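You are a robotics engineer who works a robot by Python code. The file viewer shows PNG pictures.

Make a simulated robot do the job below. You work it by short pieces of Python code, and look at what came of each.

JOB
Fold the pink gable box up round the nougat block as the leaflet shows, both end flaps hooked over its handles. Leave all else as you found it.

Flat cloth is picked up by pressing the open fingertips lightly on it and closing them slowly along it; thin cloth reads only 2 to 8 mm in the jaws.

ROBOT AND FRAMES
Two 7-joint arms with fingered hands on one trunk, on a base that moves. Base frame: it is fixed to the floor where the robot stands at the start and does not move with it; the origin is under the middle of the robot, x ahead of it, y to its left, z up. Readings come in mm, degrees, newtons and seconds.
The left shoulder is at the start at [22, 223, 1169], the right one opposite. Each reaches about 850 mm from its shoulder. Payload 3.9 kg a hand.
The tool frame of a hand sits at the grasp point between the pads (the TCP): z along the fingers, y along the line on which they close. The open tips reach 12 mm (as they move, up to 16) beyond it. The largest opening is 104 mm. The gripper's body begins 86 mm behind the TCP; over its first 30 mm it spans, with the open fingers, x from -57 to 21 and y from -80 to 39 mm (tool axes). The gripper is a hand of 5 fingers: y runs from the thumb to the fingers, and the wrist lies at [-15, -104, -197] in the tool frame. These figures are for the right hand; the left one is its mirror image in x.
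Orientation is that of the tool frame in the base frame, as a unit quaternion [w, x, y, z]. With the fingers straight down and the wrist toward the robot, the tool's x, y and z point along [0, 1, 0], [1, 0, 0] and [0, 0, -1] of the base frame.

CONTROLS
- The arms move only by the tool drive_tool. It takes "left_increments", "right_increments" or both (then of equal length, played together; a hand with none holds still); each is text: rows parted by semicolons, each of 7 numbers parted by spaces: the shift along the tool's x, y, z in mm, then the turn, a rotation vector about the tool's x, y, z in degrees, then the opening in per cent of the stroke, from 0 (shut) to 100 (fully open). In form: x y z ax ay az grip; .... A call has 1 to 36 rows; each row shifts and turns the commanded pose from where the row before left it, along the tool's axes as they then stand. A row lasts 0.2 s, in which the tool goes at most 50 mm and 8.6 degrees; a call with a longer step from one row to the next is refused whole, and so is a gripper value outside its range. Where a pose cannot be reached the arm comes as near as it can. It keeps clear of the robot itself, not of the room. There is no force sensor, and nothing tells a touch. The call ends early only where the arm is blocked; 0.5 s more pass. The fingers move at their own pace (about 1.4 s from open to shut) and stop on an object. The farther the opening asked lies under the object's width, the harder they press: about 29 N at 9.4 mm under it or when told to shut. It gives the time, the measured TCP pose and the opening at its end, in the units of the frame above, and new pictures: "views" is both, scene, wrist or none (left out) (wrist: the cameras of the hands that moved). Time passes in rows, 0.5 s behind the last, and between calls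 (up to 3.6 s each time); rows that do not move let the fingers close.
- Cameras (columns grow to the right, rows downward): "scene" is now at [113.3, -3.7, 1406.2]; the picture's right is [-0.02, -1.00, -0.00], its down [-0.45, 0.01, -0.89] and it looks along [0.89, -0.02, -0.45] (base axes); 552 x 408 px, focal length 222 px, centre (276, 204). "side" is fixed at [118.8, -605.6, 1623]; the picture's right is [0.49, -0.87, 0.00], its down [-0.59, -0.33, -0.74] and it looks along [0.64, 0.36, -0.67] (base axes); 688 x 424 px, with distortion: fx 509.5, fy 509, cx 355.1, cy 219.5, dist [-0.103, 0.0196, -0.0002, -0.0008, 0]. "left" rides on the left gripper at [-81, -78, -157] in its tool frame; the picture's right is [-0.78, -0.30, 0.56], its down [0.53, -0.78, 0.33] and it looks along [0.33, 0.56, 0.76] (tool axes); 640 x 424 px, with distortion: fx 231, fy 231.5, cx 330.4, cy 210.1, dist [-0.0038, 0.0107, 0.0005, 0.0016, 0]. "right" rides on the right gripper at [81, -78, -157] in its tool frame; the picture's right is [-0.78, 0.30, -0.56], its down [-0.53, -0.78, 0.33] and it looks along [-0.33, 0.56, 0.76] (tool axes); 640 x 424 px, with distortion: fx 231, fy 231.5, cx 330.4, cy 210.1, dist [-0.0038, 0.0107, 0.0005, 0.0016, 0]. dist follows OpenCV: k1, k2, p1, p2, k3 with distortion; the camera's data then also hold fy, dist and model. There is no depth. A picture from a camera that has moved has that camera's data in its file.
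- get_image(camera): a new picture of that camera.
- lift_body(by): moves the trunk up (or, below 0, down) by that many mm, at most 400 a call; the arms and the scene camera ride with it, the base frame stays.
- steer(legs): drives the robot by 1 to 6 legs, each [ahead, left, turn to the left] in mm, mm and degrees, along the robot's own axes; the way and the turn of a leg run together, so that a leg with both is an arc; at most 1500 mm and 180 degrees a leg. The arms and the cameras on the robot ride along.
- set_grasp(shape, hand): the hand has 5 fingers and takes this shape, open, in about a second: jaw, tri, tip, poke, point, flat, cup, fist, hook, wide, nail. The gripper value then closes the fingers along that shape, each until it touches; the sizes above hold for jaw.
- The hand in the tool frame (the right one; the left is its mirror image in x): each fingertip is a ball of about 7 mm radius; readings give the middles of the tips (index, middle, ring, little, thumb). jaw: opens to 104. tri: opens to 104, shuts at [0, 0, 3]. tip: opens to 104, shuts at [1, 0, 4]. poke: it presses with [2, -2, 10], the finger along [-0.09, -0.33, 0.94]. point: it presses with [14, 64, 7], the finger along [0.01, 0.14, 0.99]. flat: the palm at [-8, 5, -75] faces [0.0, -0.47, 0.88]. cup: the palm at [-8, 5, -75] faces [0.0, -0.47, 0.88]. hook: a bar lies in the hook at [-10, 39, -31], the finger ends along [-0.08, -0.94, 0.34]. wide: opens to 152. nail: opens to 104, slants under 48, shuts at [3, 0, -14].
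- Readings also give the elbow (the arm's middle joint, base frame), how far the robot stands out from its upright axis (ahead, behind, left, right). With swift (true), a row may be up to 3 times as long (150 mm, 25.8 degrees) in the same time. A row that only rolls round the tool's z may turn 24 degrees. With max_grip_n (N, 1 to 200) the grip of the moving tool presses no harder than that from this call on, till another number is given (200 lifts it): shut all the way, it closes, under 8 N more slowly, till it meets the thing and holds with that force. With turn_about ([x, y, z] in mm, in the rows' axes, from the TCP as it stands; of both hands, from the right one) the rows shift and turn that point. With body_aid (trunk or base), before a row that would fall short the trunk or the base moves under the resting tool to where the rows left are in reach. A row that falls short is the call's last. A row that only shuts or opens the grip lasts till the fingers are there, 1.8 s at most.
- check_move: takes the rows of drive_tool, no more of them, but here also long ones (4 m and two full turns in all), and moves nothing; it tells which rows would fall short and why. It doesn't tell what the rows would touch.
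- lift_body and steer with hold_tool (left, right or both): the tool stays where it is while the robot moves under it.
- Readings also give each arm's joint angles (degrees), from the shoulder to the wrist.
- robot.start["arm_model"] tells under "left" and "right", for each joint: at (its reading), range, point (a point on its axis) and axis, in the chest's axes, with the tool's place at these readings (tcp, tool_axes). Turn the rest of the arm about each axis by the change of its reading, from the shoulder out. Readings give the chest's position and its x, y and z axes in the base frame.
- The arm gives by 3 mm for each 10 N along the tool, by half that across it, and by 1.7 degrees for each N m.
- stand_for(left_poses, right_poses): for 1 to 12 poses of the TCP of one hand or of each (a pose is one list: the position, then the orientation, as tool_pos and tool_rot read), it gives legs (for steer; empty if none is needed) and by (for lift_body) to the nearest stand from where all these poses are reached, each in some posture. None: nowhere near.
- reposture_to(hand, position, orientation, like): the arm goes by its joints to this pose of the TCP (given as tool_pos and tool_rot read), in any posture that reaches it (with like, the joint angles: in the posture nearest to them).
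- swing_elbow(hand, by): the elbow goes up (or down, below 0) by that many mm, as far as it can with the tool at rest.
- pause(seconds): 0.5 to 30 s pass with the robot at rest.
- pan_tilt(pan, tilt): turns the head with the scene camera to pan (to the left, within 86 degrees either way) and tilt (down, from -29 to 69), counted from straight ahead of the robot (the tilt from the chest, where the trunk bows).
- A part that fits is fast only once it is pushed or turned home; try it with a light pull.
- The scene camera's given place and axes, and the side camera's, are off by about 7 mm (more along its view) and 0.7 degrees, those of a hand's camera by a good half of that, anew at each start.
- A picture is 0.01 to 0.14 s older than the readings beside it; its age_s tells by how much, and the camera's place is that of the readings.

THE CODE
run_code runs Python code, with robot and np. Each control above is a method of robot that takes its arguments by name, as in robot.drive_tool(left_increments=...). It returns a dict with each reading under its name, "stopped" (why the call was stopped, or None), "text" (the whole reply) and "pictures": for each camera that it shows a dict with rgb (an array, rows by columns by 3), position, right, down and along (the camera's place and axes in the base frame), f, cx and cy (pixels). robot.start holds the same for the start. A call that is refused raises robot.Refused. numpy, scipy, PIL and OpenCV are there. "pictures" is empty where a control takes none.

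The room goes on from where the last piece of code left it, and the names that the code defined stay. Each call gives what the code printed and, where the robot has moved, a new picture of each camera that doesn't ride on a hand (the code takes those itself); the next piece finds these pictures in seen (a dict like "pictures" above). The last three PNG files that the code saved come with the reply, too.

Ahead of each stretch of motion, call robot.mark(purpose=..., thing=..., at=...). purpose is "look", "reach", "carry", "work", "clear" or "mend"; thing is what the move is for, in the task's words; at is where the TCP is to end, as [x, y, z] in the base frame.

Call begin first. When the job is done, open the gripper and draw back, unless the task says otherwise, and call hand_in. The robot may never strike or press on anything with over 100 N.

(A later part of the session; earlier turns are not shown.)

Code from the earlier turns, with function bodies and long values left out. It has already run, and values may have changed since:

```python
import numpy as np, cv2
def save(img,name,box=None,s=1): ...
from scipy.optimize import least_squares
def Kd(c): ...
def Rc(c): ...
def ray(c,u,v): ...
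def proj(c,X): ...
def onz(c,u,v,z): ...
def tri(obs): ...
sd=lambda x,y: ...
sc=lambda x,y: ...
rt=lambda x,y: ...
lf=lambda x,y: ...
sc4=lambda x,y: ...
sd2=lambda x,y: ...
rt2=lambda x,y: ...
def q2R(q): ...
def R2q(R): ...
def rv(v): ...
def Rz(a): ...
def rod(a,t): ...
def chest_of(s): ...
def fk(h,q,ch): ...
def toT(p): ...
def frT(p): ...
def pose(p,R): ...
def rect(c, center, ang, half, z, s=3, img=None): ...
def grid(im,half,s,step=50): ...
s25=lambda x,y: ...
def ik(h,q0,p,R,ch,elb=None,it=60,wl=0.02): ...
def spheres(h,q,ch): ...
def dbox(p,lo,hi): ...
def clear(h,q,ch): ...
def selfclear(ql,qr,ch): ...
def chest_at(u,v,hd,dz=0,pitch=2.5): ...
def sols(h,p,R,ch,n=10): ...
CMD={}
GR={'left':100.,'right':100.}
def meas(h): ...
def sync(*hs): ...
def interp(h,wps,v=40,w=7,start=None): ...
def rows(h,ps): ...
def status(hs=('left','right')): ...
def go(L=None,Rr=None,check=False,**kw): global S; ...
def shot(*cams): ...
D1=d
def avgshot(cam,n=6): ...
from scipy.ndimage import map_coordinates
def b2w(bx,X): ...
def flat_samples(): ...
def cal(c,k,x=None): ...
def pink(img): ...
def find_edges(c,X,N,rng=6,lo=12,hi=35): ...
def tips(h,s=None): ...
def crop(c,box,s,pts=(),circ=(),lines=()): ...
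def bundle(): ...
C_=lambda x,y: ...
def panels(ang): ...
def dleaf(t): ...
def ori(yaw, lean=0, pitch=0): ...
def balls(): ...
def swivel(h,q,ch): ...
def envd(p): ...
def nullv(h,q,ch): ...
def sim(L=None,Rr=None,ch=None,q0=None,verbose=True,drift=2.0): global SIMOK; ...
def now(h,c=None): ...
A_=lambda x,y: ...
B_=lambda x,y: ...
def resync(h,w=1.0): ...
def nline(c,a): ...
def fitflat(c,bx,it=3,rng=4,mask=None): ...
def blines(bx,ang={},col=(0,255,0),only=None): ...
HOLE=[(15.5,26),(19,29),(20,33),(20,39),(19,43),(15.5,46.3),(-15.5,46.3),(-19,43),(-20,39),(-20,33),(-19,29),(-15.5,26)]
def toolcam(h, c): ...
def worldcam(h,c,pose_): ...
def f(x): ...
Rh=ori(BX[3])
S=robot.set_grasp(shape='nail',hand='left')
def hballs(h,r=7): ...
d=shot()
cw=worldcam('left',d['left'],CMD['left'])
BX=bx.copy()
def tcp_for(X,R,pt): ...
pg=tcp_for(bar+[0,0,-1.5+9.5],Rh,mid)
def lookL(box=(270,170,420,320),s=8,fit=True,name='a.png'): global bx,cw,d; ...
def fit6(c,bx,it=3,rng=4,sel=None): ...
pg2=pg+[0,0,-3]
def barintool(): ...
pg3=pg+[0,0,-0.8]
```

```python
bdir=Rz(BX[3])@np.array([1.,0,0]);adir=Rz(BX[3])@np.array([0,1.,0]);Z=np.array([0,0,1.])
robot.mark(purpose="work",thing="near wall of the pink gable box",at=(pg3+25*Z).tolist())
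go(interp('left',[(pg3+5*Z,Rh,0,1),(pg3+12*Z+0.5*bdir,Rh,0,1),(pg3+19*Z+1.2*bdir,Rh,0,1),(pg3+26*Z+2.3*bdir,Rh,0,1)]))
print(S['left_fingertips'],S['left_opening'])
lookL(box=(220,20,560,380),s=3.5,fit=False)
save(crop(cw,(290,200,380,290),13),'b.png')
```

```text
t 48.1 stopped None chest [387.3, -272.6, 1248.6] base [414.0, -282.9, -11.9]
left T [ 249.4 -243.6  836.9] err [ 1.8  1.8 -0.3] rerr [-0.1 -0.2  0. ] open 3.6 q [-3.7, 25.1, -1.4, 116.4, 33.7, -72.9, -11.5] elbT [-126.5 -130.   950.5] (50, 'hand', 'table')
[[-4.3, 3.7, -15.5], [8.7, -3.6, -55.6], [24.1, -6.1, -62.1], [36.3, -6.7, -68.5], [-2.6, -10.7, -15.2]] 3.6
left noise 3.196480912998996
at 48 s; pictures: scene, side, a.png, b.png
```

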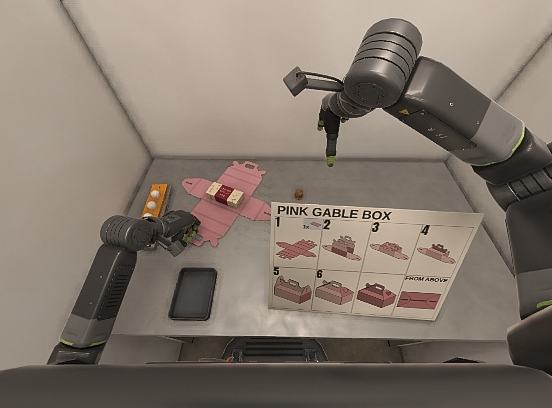

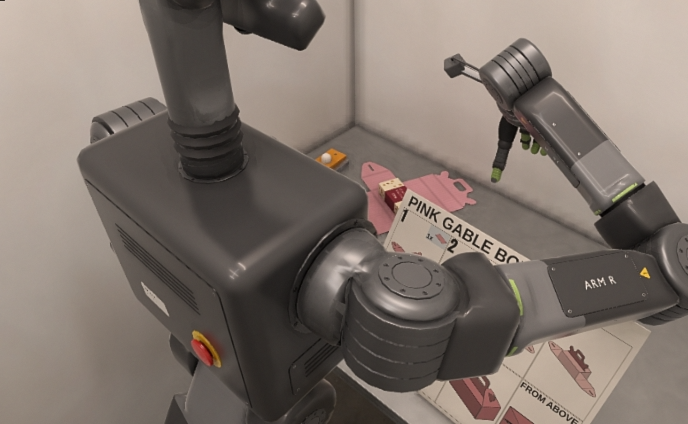

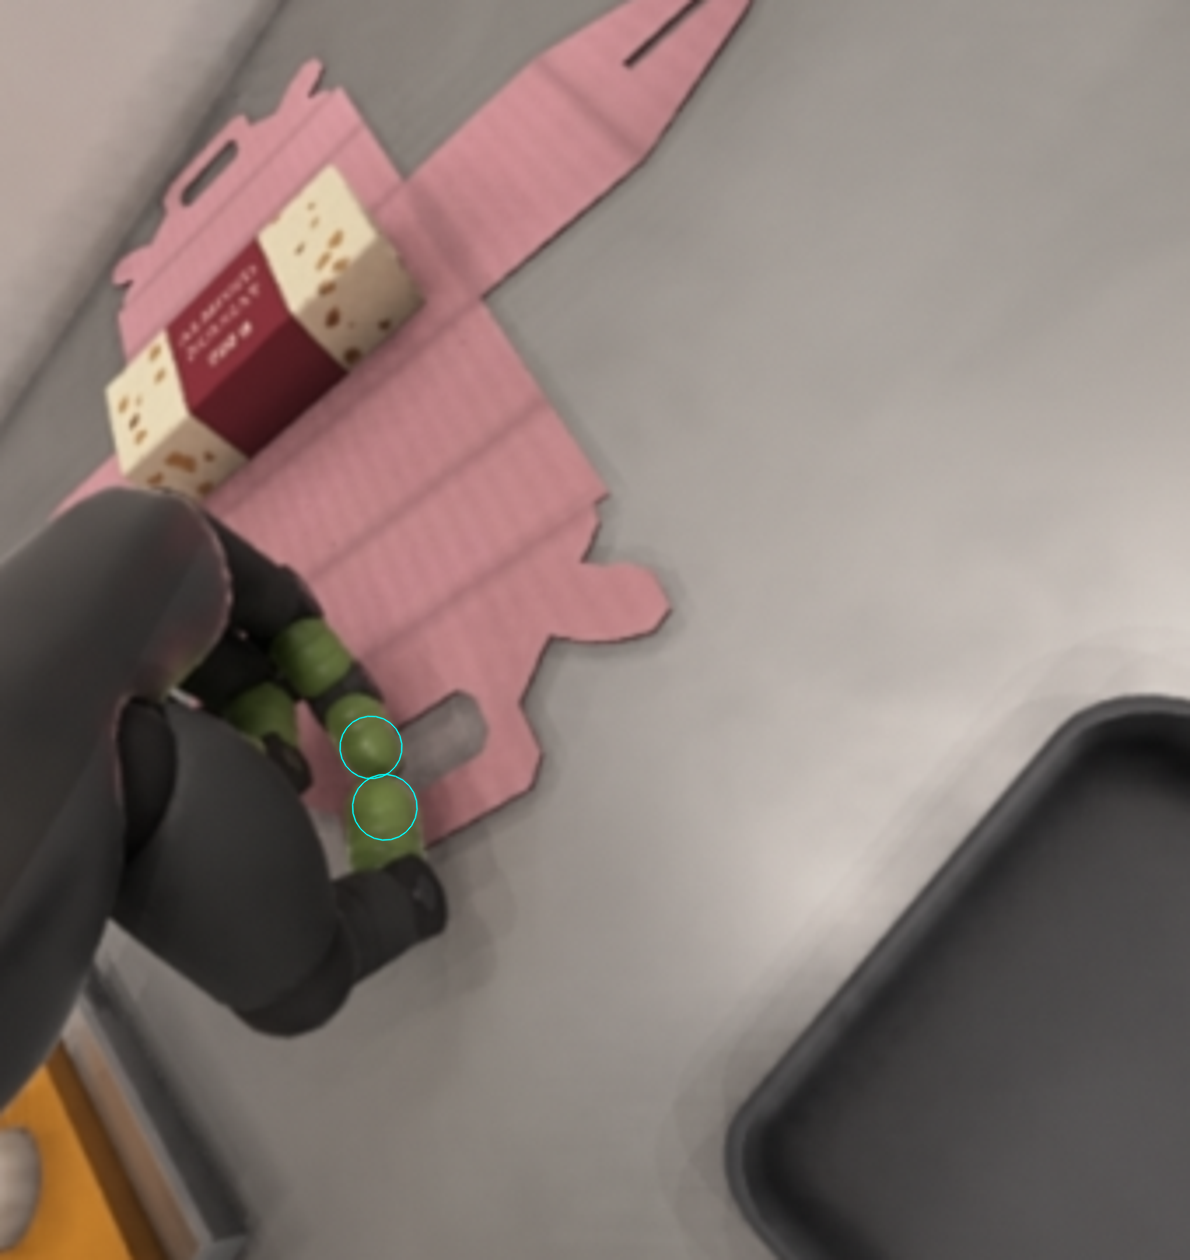

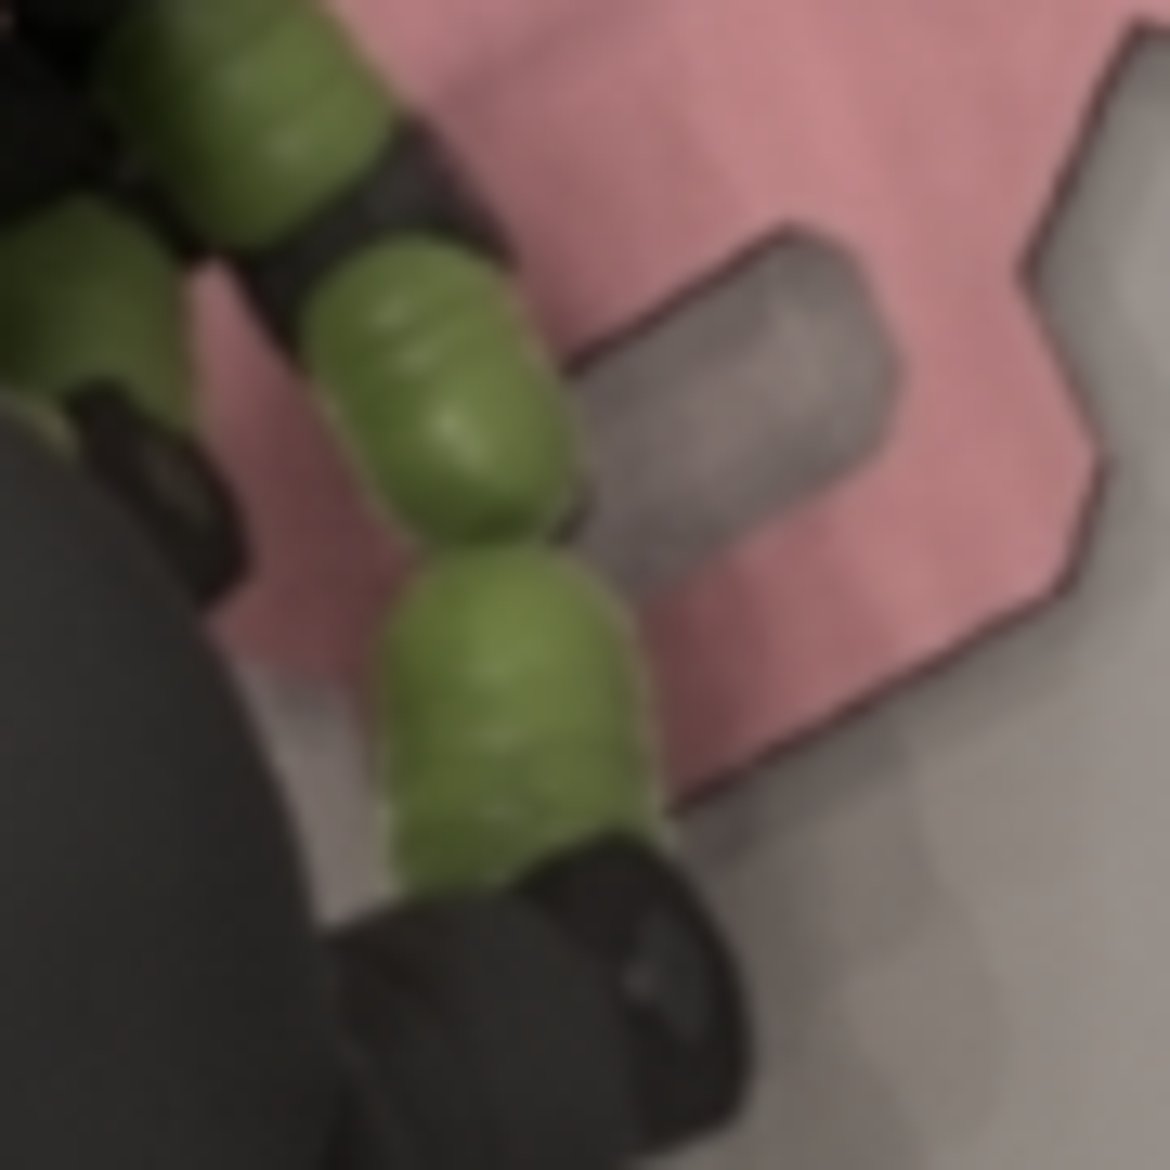

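```python
# general state: x=[bx(4), near(3), far(3), left(2), right(2)]
def ANG(x): return {'near':x[4:7],'far':x[7:10],'left':x[10:12],'right':x[12:14]}
def make_samples(step=7):
    out=[]
    for k,(o,e,dd,poly,hole) in panels({}).items():
        if k=='base':continue
        if hole is None: segs=[(poly[0],poly[1],1),(poly[2],poly[3],1)]
        else:
            segs=[(poly[i],poly[i+1],1) for i in range(len(poly)-1)]
            if hole is HOLE: segs+=[(hole[i],hole[(i+1)%len(hole)],-1) for i in range(len(hole))]
        if hole is None: segs+=[(poly[1],poly[2],1),(poly[3],poly[0],1)]
        for p,q,s in segs:
            p=np.array(p,float);q=np.array(q,float);Ln=np.linalg.norm(q-p)
            if Ln<5.5:continue
            t=(q-p)/Ln;n=s*np.array([t[1],-t[0]])
            for f in np.linspace(0,1,max(1,int(Ln/step))+2)[1:-1]: out.append((k,p+f*(q-p),n,t))
    return out
SM=make_samples();SK=np.array([s[0] for s in SM]);SP=np.array([s[1] for s in SM]);SN=np.array([s[2] for s in SM]);ST=np.array([s[3] for s in SM])
def spts(x,P2=None):
    P2=SP if P2 is None else P2
    X=np.zeros((len(SM),3))
    for k,(o,e,dd,_,_) in panels(ANG(x)).items():
        m=SK==k;X[m]=o+P2[m,:1]*e+P2[m,1:]*dd
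    return b2w(x[:4],X)
def modelmask(c,x,s=3):
    Hh,Ww=c['rgb'].shape[:2];M=np.zeros((Hh*s,Ww*s),np.uint8)
    for k,(o,e,dd,poly,hole) in panels(ANG(x)).items():
        m=np.zeros_like(M)
        for pl,v in ((poly,1),(hole,0)):
            if pl is None:continue
            Q=b2w(x[:4],[o+a*e+h*dd for a,h in pl])
            if ((Q-c['position'])@c['along']).min()<15:continue
            cv2.fillPoly(m,[np.round((proj(c,Q)*s-.5)*8).astype(np.int32)],v,8,3)
        M|=m
    return M
def pinkn(img):
    f=img.astype(float);return 200*(f[...,0]-f[...,1])/(f[...,0]+f[...,1]+20)
def edges_gen(c,x,rng):
    pk=pink(c['rgb']);pn_=pinkn(c['rgb']);X=spts(x);ok=((X-c['position'])@c['along'])>30
    u=proj(c,X);n=proj(c,spts(x,SP+SN))-u;t=proj(c,spts(x,SP+ST))-u;t/=np.linalg.norm(t,axis=1)[:,None]+1e-9
    m=np.stack([t[:,1],-t[:,0]],1);m*=np.sign((m*n).sum(1))[:,None]
    M=modelmask(c,x);ss=np.arange(-rng,rng+.01,.25);res=[];Hh,Ww=pk.shape;G=c['rgb'].astype(float)
    for i in range(len(X)):
        if not(ok[i] and 8<u[i,0]<Ww-8 and 8<u[i,1]<Hh-8):continue
        if any(M[int((u[i,1]+k*m[i,1])*3),int((u[i,0]+k*m[i,0])*3)] for k in (1.2,3)):continue
        co=[(u[i,1]+ss*m[i,1]-.5),(u[i,0]+ss*m[i,0]-.5)]
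        pr=map_coordinates(pk,co,order=1);a,b=pr.max(),pr.min()
        if map_coordinates(pn_,co,order=1).max()<28 or a<28 or b>0.42*a or b<-3:continue
        g=map_coordinates(G[...,1],co,order=1)
        if g[-1]<45:continue
        th=(a+b)/2;j=np.where((pr[:-1]>=th)&(pr[1:]<th))[0]
        if len(j)==0:continue
        j=j[np.argmin(abs(ss[j]))];s=ss[j]+.25*(pr[j]-th)/(pr[j]-pr[j+1])
        res.append((i,u[i]+s*m[i],m[i]))
    return res
def fitbox(cams,x0,free,rngs=(8,5,3,3),prior=None,pts=(),quiet=False):
    x=np.array(x0,float);free=list(free);sg=np.r_[10,10,1.,5,[30]*10] if prior is None else np.array(prior)
    for rng in rngs:
        Es=[edges_gen(c,x,rng if c['rgb'].shape[1]==640 else min(rng,3.5)) for c in cams]
        Es=[([e[0] for e in E],np.array([e[1] for e in E]).reshape(-1,2),np.array([e[2] for e in E]).reshape(-1,2)) for E in Es]
        def f(y):
            xx=x.copy();xx[free]=y[:len(free)];X=spts(xx);r_=[];off=y[len(free):].reshape(-1,3)
            for j,(c,(idx,U,M)) in enumerate(zip(cams,Es)):
                if len(idx): r_.append(((proj(c,X[idx]+(off[j-1] if j else 0))-U)*M).sum(1)/.6)
            for j,k,ah,u in pts:
                o,e,dd,_,_=panels(ANG(xx))[k];r_.append((proj(cams[j],b2w(xx[:4],o+ah[0]*e+ah[1]*dd)+(off[j-1] if j else 0))[0]-u)/.5)
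            r_.append((y[:len(free)]-np.array(x0)[free])/sg[free]);r_.append(off.ravel()/.6)
            return np.concatenate(r_)
        r_=least_squares(f,np.r_[x[free],np.zeros(3*(len(cams)-1))],loss='soft_l1',f_scale=1.0);x[free]=r_.x[:len(free)]
    if not quiet: print('box',np.round(x[:4],1),'T',toT(x[:3]),'near',x[4:7],'far',x[7:10],'left',x[10:12],'right',x[12:14],'n',[len(E[0]) for E in Es],'med',round(np.median(abs(r_.fun))*.6,2),'off',r_.x[len(free):])
    return x
def xl(x,col=(0,255,0),only=None): return blines(x[:4],ANG(x),col,only)
XS=np.r_[BX,np.zeros(10)];XS[4:7]=3
XS=fitbox([cw,cal(d['scene'],'scene'),cal(d['right'],'right')],XS,range(7))
save(crop(cw,(220,20,560,380),3.5,lines=xl(XS)),'a.png')
```

```text
box [ 991.8 -229.9  819.4  -37. ] T [ 415.6 -325.7  819.4] near [-0.2  0.4  1.8] far [0. 0. 0.] left [0. 0.] right [0. 0.] n [118, 167, 104] med 0.13 off [ 0.5 -0.1  0.4  1.9 -0.2  2.5]
at 48 s; pictures: a.png
```

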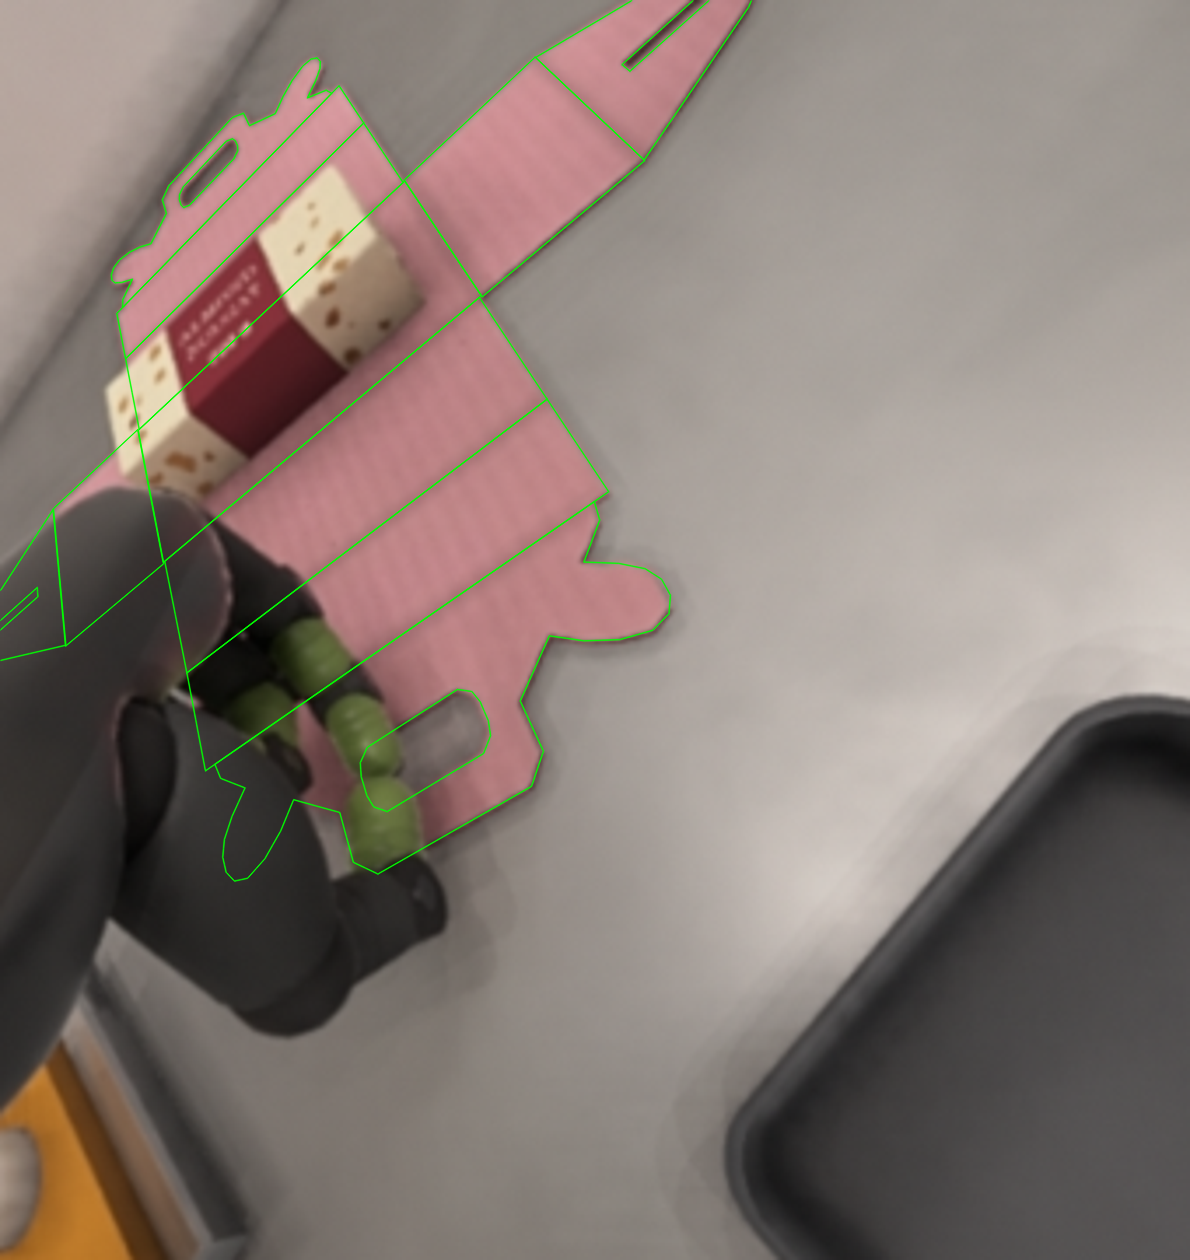

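```python
BX=XS[:4].copy()
x,T,n,e=fit6(cw,BX,sel=lambda X:True);b_=T(x,np.array([-188.9,0,0.]));print(x,n,e,b_)
Rh=ori(BX[3]);bdir=Rz(BX[3])@np.array([1.,0,0]);adir=Rz(BX[3])@np.array([0,1.,0])
pg=tcp_for(b_,Rh,[-2.8,-1.5,0]);pg[2]=810.3;print(pg)
robot.mark(purpose="mend",thing="near handle of the pink gable box",at=pg.tolist())
GR['left']=21
go(interp('left',[(pg+18*Z,Rh,21,2),(pg+5*Z,Rh,21,2),(pg,Rh,21,1)]))
print(S['left_fingertips'],S['left_opening'])
lookL(box=(290,200,380,290),s=13,fit=False)
```

```text
[ 992.  -230.2  819.4  -37.    -0.1    0.2] 85 0.10728562201193595 [ 841.2 -116.5  819.9]
[ 844.  -115.1  810.3]
t 49.5 stopped None chest [388.5, -273.1, 1248.0] base [414.0, -282.9, -11.9]
left T [ 248.2 -244.   812.1] err [ 1.  -0.2  1.8] rerr [-0.1 -0.3  0. ] open 22.0 q [-5.1, 24.7, -2.0, 113.1, 33.8, -68.5, -13.9] elbT [-134.7 -136.9  951.5] (26, 'hand', 'table')
[[-3.3, 18.0, -13.8], [7.2, -4.3, -46.3], [25.5, -7.0, -54.9], [35.1, -7.6, -62.4], [-3.3, -19.0, -15.1]] 22.0
left noise 1.4397843354452593
at 50 s; pictures: scene, side, a.png
```

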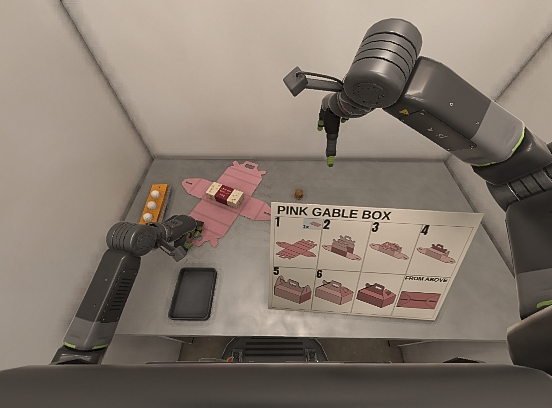

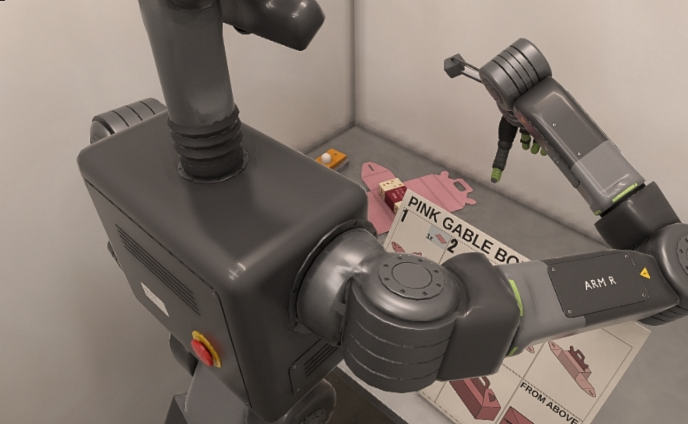

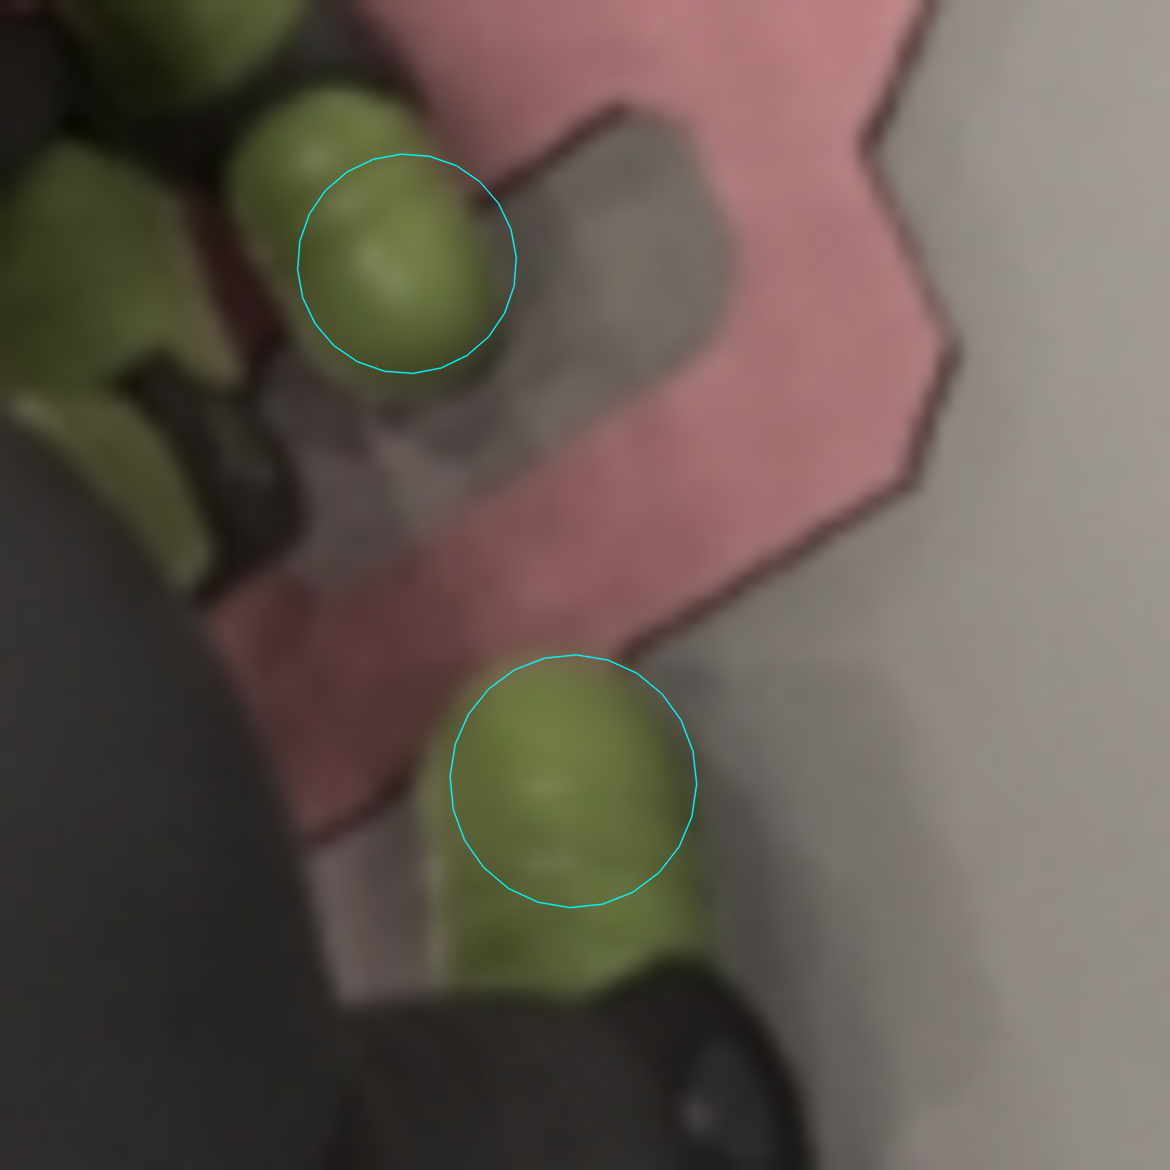

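```python
ct=toolcam('left',d['left'])
def onx(c,u,v,x):
    o,w=ray(c,u,v);return o+w*(x-o[0])/w[0]
for xx in (-10,-13): print('thumb cap',onx(ct,290+715/13,200+1075/13,xx))
print('thumb ball',onx(ct,290+548/13,200+775/13,-2.5),'index ball',onx(ct,290+388/13,200+275/13,-2.5),'index pad back',onx(ct,290+335/13,200+185/13,-2.5),'nail corner',onx(ct,290+497/13,200+362/13,-6.5))
c0=toolcam('left',D1['left'])
print('open thumb cap',onx(c0,255+500/5,160+728/5,-9),'nail tip ends',onx(c0,255+515/5,160+862/5,4.5),onx(c0,255+578/5,160+850/5,-3.5))
x,T,n,e=fit6(cw,BX,sel=lambda X:X[0]>-135);b_=T(x,np.array([-188.9,0,0.]));print(x,n,e,'flat bar in tool',CMD['left'][1].T@(b_-CMD['left'][0]))
g=np.clip((d['left']['rgb'][215:275,300:360].astype(float)/255)**.6*330,0,255).astype(np.uint8)
save(g,'a.png',None,18)
```

```text
thumb cap [-10.  -40.4 -23.8]
thumb cap [-13.  -42.4 -29.7]
thumb ball [ -2.5 -18.5 -16.3] index ball [ -2.5  17.1 -15.3] index pad back [ -2.5  23.1 -18.2] nail corner [ -6.5   8.7 -12.8]
open thumb cap [ -9.  -54.7 -19.2] nail tip ends [  4.5 -67.1  -1.3] [ -3.5 -68.4   1.9]
[ 991.6 -229.2  815.3  -37.    -0.2    0.4] 74 0.11408694490620537 flat bar in tool [-2.1 -2.4 -6.2]
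at 50 s; pictures: a.png
```

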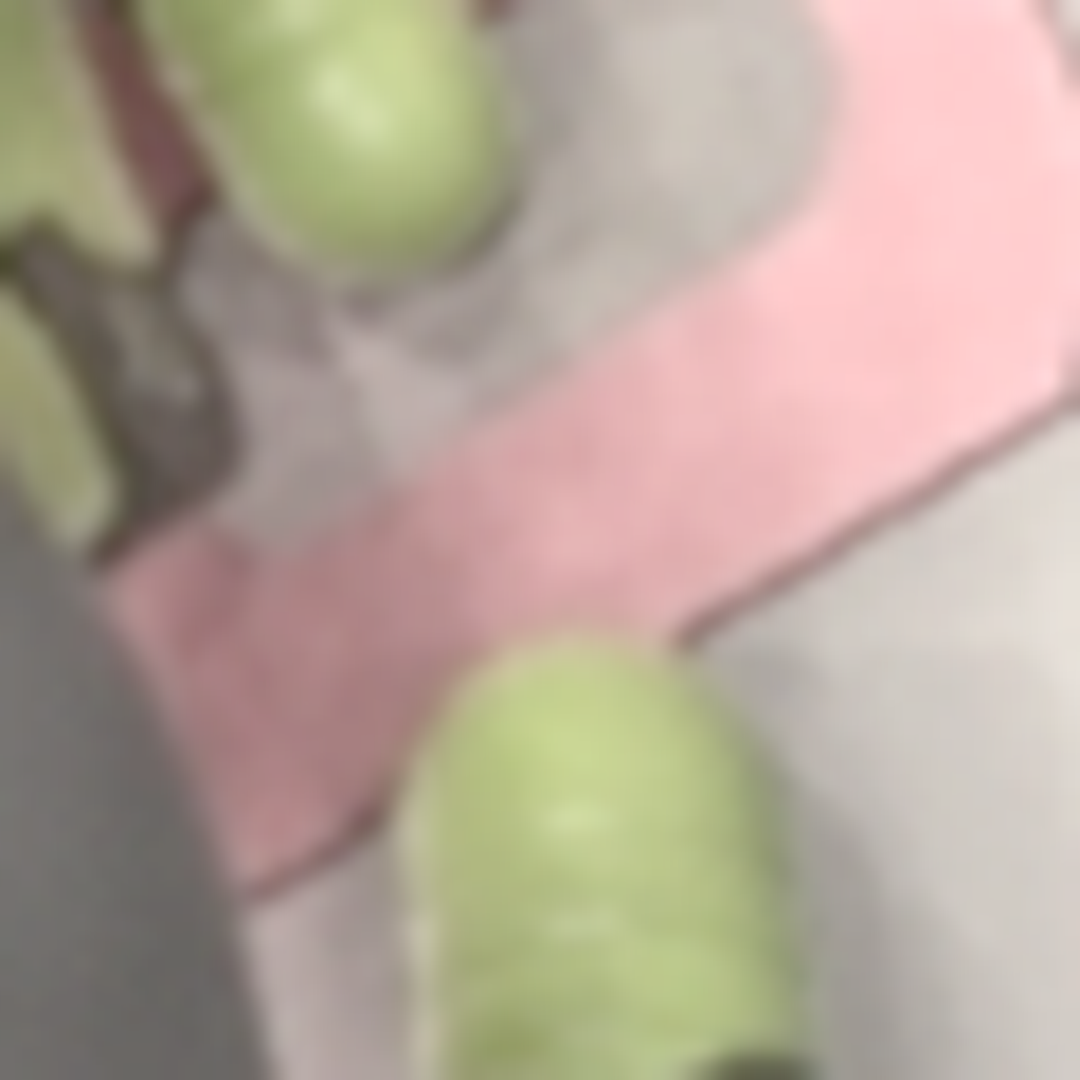

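```python
robot.mark(purpose="work",thing="near wall of the pink gable box",at=(pg+10*Z).tolist())
go(interp('left',[(pg,Rh,0,1)]),max_grip_n=5)
print(S['left_fingertips'],S['left_opening'])
lookL(box=(290,200,380,290),s=13,fit=False)
def cams3(): return [cw,cal(d['scene'],'scene'),cal(d['right'],'right')]
XS=fitbox(cams3(),XS,range(7),rngs=(5,3,3))
```

```text
t 50.5 stopped None chest [388.3, -275.2, 1248.4] base [414.0, -282.9, -11.9]
left T [ 248.8 -244.4  812.1] err [ 1.5 -0.7  1.8] rerr [-0.2 -0.2  0.2] open 12.2 q [-5.1, 24.6, -2.1, 113.1, 33.8, -68.5, -13.8] elbT [-134.5 -134.1  949.8] (26, 'hand', 'table')
[[-4.1, 8.8, -15.0], [7.2, -4.3, -46.3], [25.5, -7.0, -54.9], [35.1, -7.6, -62.4], [-1.7, -18.6, -15.4]] 12.2
left noise 1.3701379919752295
box [ 991.8 -229.   814.3  -36.9] T [ 415.4 -324.7  814.3] near [-0.4 -0.5  0.6] far [0. 0. 0.] left [0. 0.] right [0. 0.] n [108, 160, 61] med 0.14 off [ 0.7 -0.3  4.1  2.5 -0.   2.6]
at 51 s; pictures: scene, side, a.png
```

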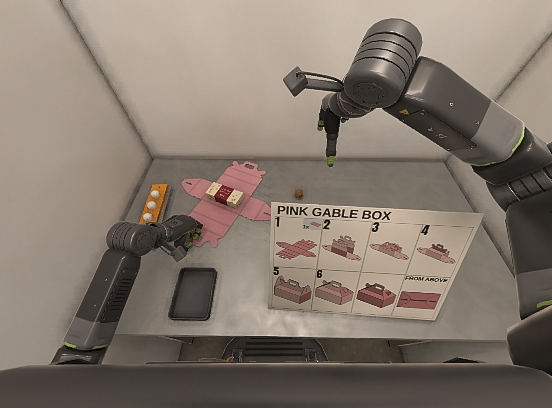

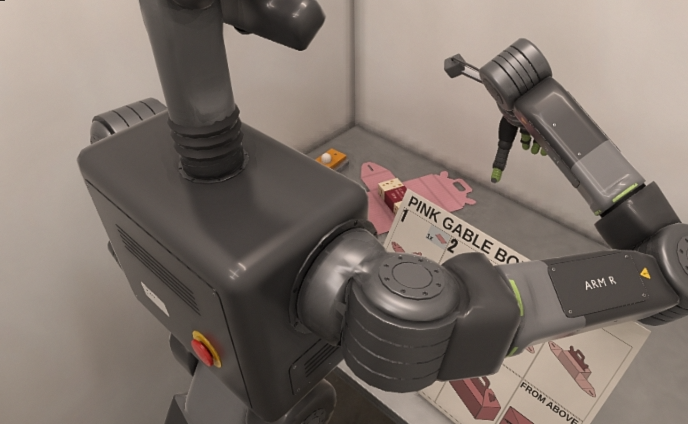

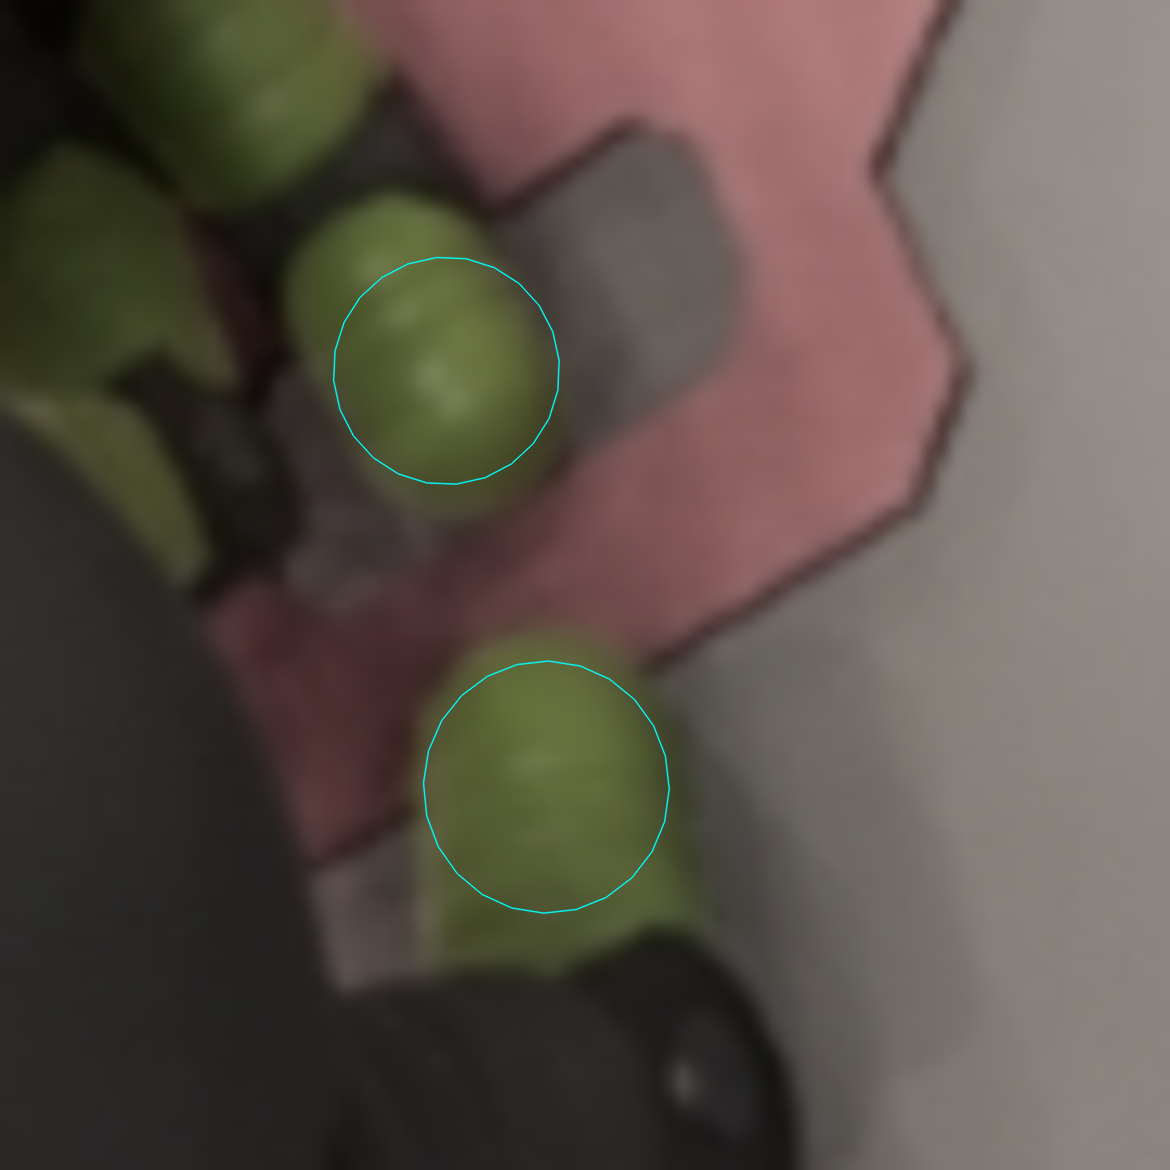

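```python
go(interp('left',[(pg+3*Z,Rh,0,1),(pg+5*Z,Rh,0,2),(pg+10*Z,Rh,0,2)]))
print(S['left_fingertips'],S['left_opening'])
lookL(box=(290,200,380,290),s=13,fit=False)
XS=fitbox(cams3(),XS,range(7),rngs=(5,3,3))
```

```text
t 52.2 stopped None chest [388.2, -274.7, 1248.6] base [414.0, -282.9, -11.9]
left T [ 248.3 -243.9  819.9] err [ 1.2 -0.1 -0.4] rerr [0.1 0.1 0.1] open 7.2 q [-4.7, 24.2, -1.5, 114.1, 33.6, -70.5, -13.8] elbT [-134.5 -138.8  949.9] (33, 'hand', 'table')
[[-2.7, 9.5, -13.2], [8.4, -2.5, -56.8], [25.2, -4.7, -64.4], [36.5, -5.8, -68.2], [-2.0, -15.2, -13.8]] 7.2
left noise 2.5669982740985824
box [ 992.4 -229.   819.3  -36.9] T [ 416.  -324.6  819.3] near [1.7 1.4 3. ] far [0. 0. 0.] left [0. 0.] right [0. 0.] n [110, 162, 112] med 0.13 off [ 0.1 -0.6  0.1  1.4 -0.7  2.4]
at 52 s; pictures: scene, side, a.png
```

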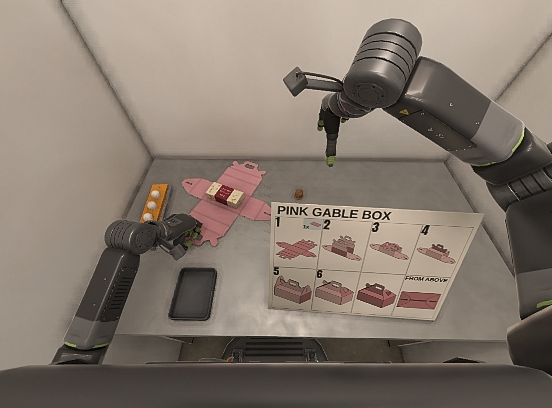

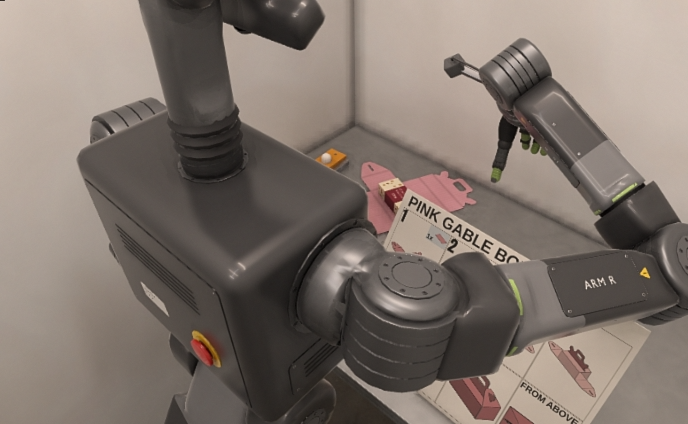

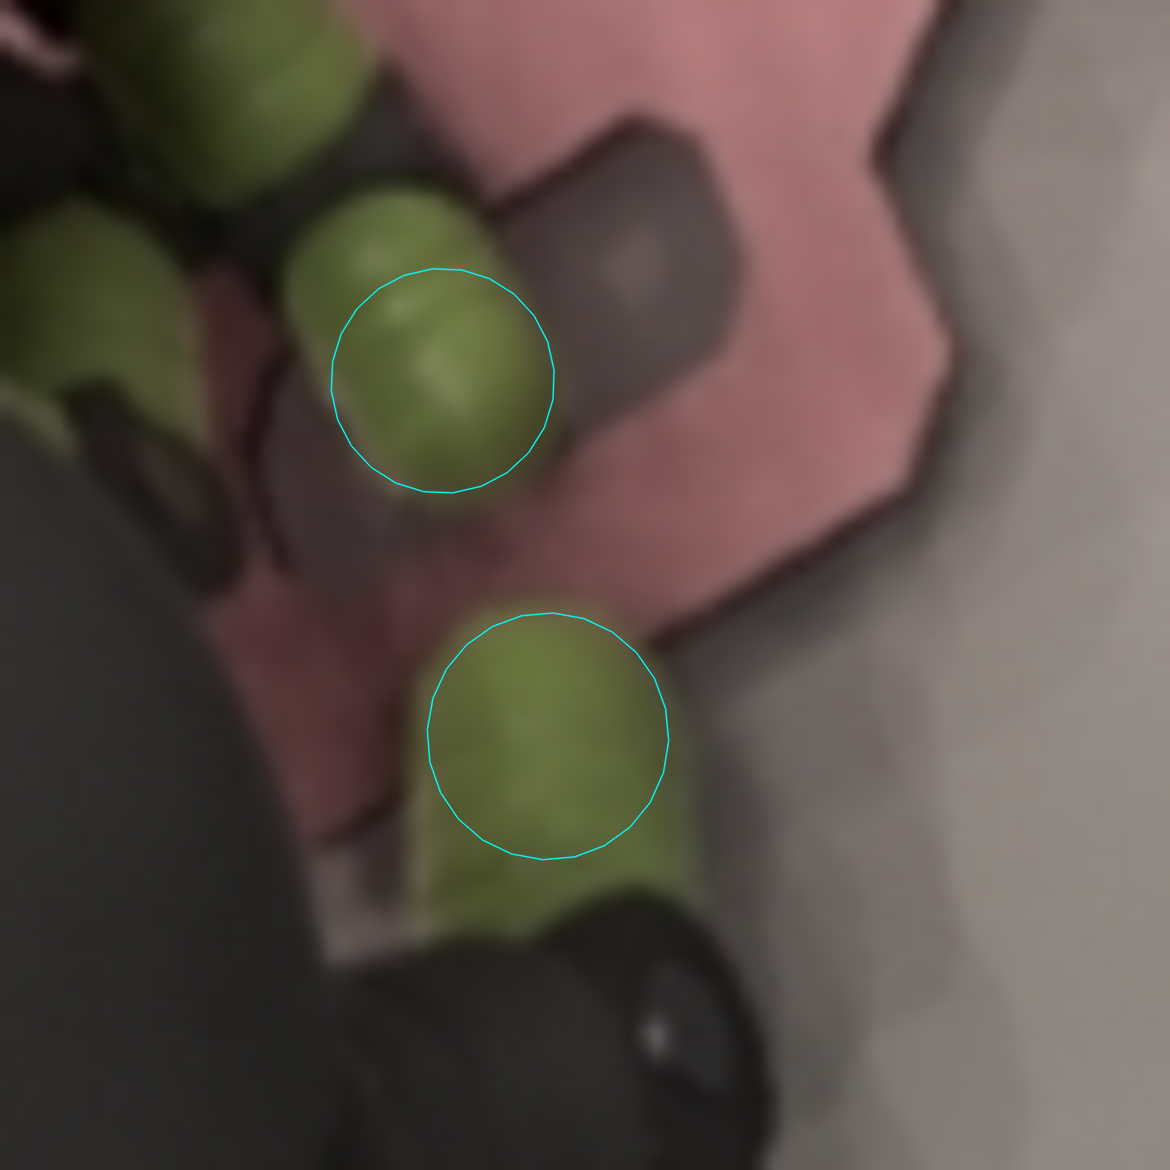

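```python
def ppt(x,k,a,h):
    o,e,dd,_,_=panels(ANG(x))[k];return b2w(x[:4],o+a*e+h*dd)
p0,R0=CMD['left'];Pt=R0.T@(ppt(XS,'nearhandle',0,53.3)-p0);print(Pt)
Cn=b2w(XS[:4],[-41,0,0]);yaw=XS[3];bdir=Rz(yaw)@np.array([1.,0,0]);adir=Rz(yaw)@np.array([0,1.,0])
def arcpose(th,pit,r=147.8):
    R=ori(yaw,0,pit);return tcp_for(Cn+r*(-bdir*np.cos(np.radians(th))+Z*np.sin(np.radians(th))),R,Pt),R
full=[arcpose(t,-min(t*1.1-2,30))+(0,) for t in (4,6,8.5,11,15,20,25,30,35,40,45,50)]
sim(full,drift=0)
for t in (20,30,40,50):
    q,e=ik('left',S['left_joint angles'],*arcpose(t,-t),chest_of(S));print(t,q,round(e,1))
L=[arcpose(t,-(t*1.1-2.5),147.6)+(0,) for t in (3.5,5,7,9,11,13)]
robot.mark(purpose="work",thing="near wall of the pink gable box",at=L[-1][0].tolist())
go(L)
print(S['left_fingertips'],S['left_opening'])
lookL(box=(290,200,380,290),s=13,fit=False)
XS[4:7]=[11,13,14];XS=fitbox(cams3(),XS,range(7))
save(crop(cw,(220,20,560,380),3.5,lines=xl(XS)),'b.png')
```

```text
[-2.  -1.7 -4.4]
 sim left min clear (38, 'hand', 'table') row 0 ikerr 0.9 q [  34.7   23.1  -20.6   97.9   35.7 -114.     1. ] sw 31 elbT [  61.2 -148.7 1008.4]
 sim self (212, 'cam', 'cam', 11)
20 [  14.7   24.7  -10.7  109.5   31.4 -100.2   -4.9] 0.0
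30 [  25.1   22.7  -15.6  102.3   31.2 -111.9   -3. ] 0.0
40 [  39.6   28.5  -32.8   92.    44.8 -114.     7. ] 0.2
50 [  54.6   28.7  -50.5   78.5   57.7 -114.    11.2] 0.2
t 53.8 stopped None chest [389.2, -274.2, 1248.8] base [414.0, -282.9, -11.9]
left T [ 251.5 -245.5  847.8] err [ 1.6 -0.5 -0. ] rerr [-0.1 -0.  -0.1] open 7.3 q [6.2, 25.4, -6.6, 113.2, 32.0, -88.7, -7.4] elbT [ -76.  -130.   955.2] (57, 'hand', 'table')
[[-3.8, 10.4, -12.8], [8.4, -2.5, -56.8], [25.2, -4.7, -64.4], [36.5, -5.8, -68.2], [-2.0, -15.2, -13.8]] 7.3
left noise 2.162367638066869
box [ 993.8 -228.8  817.9  -36.7] T [ 417.3 -324.1  817.9] near [10.5 13.2 15.4] far [0. 0. 0.] left [0. 0.] right [0. 0.] n [122, 157, 132] med 0.18 off [ 0.2 -1.1  0.4  1.  -0.7  2.1]
at 54 s; pictures: scene, side, a.png, b.png
```

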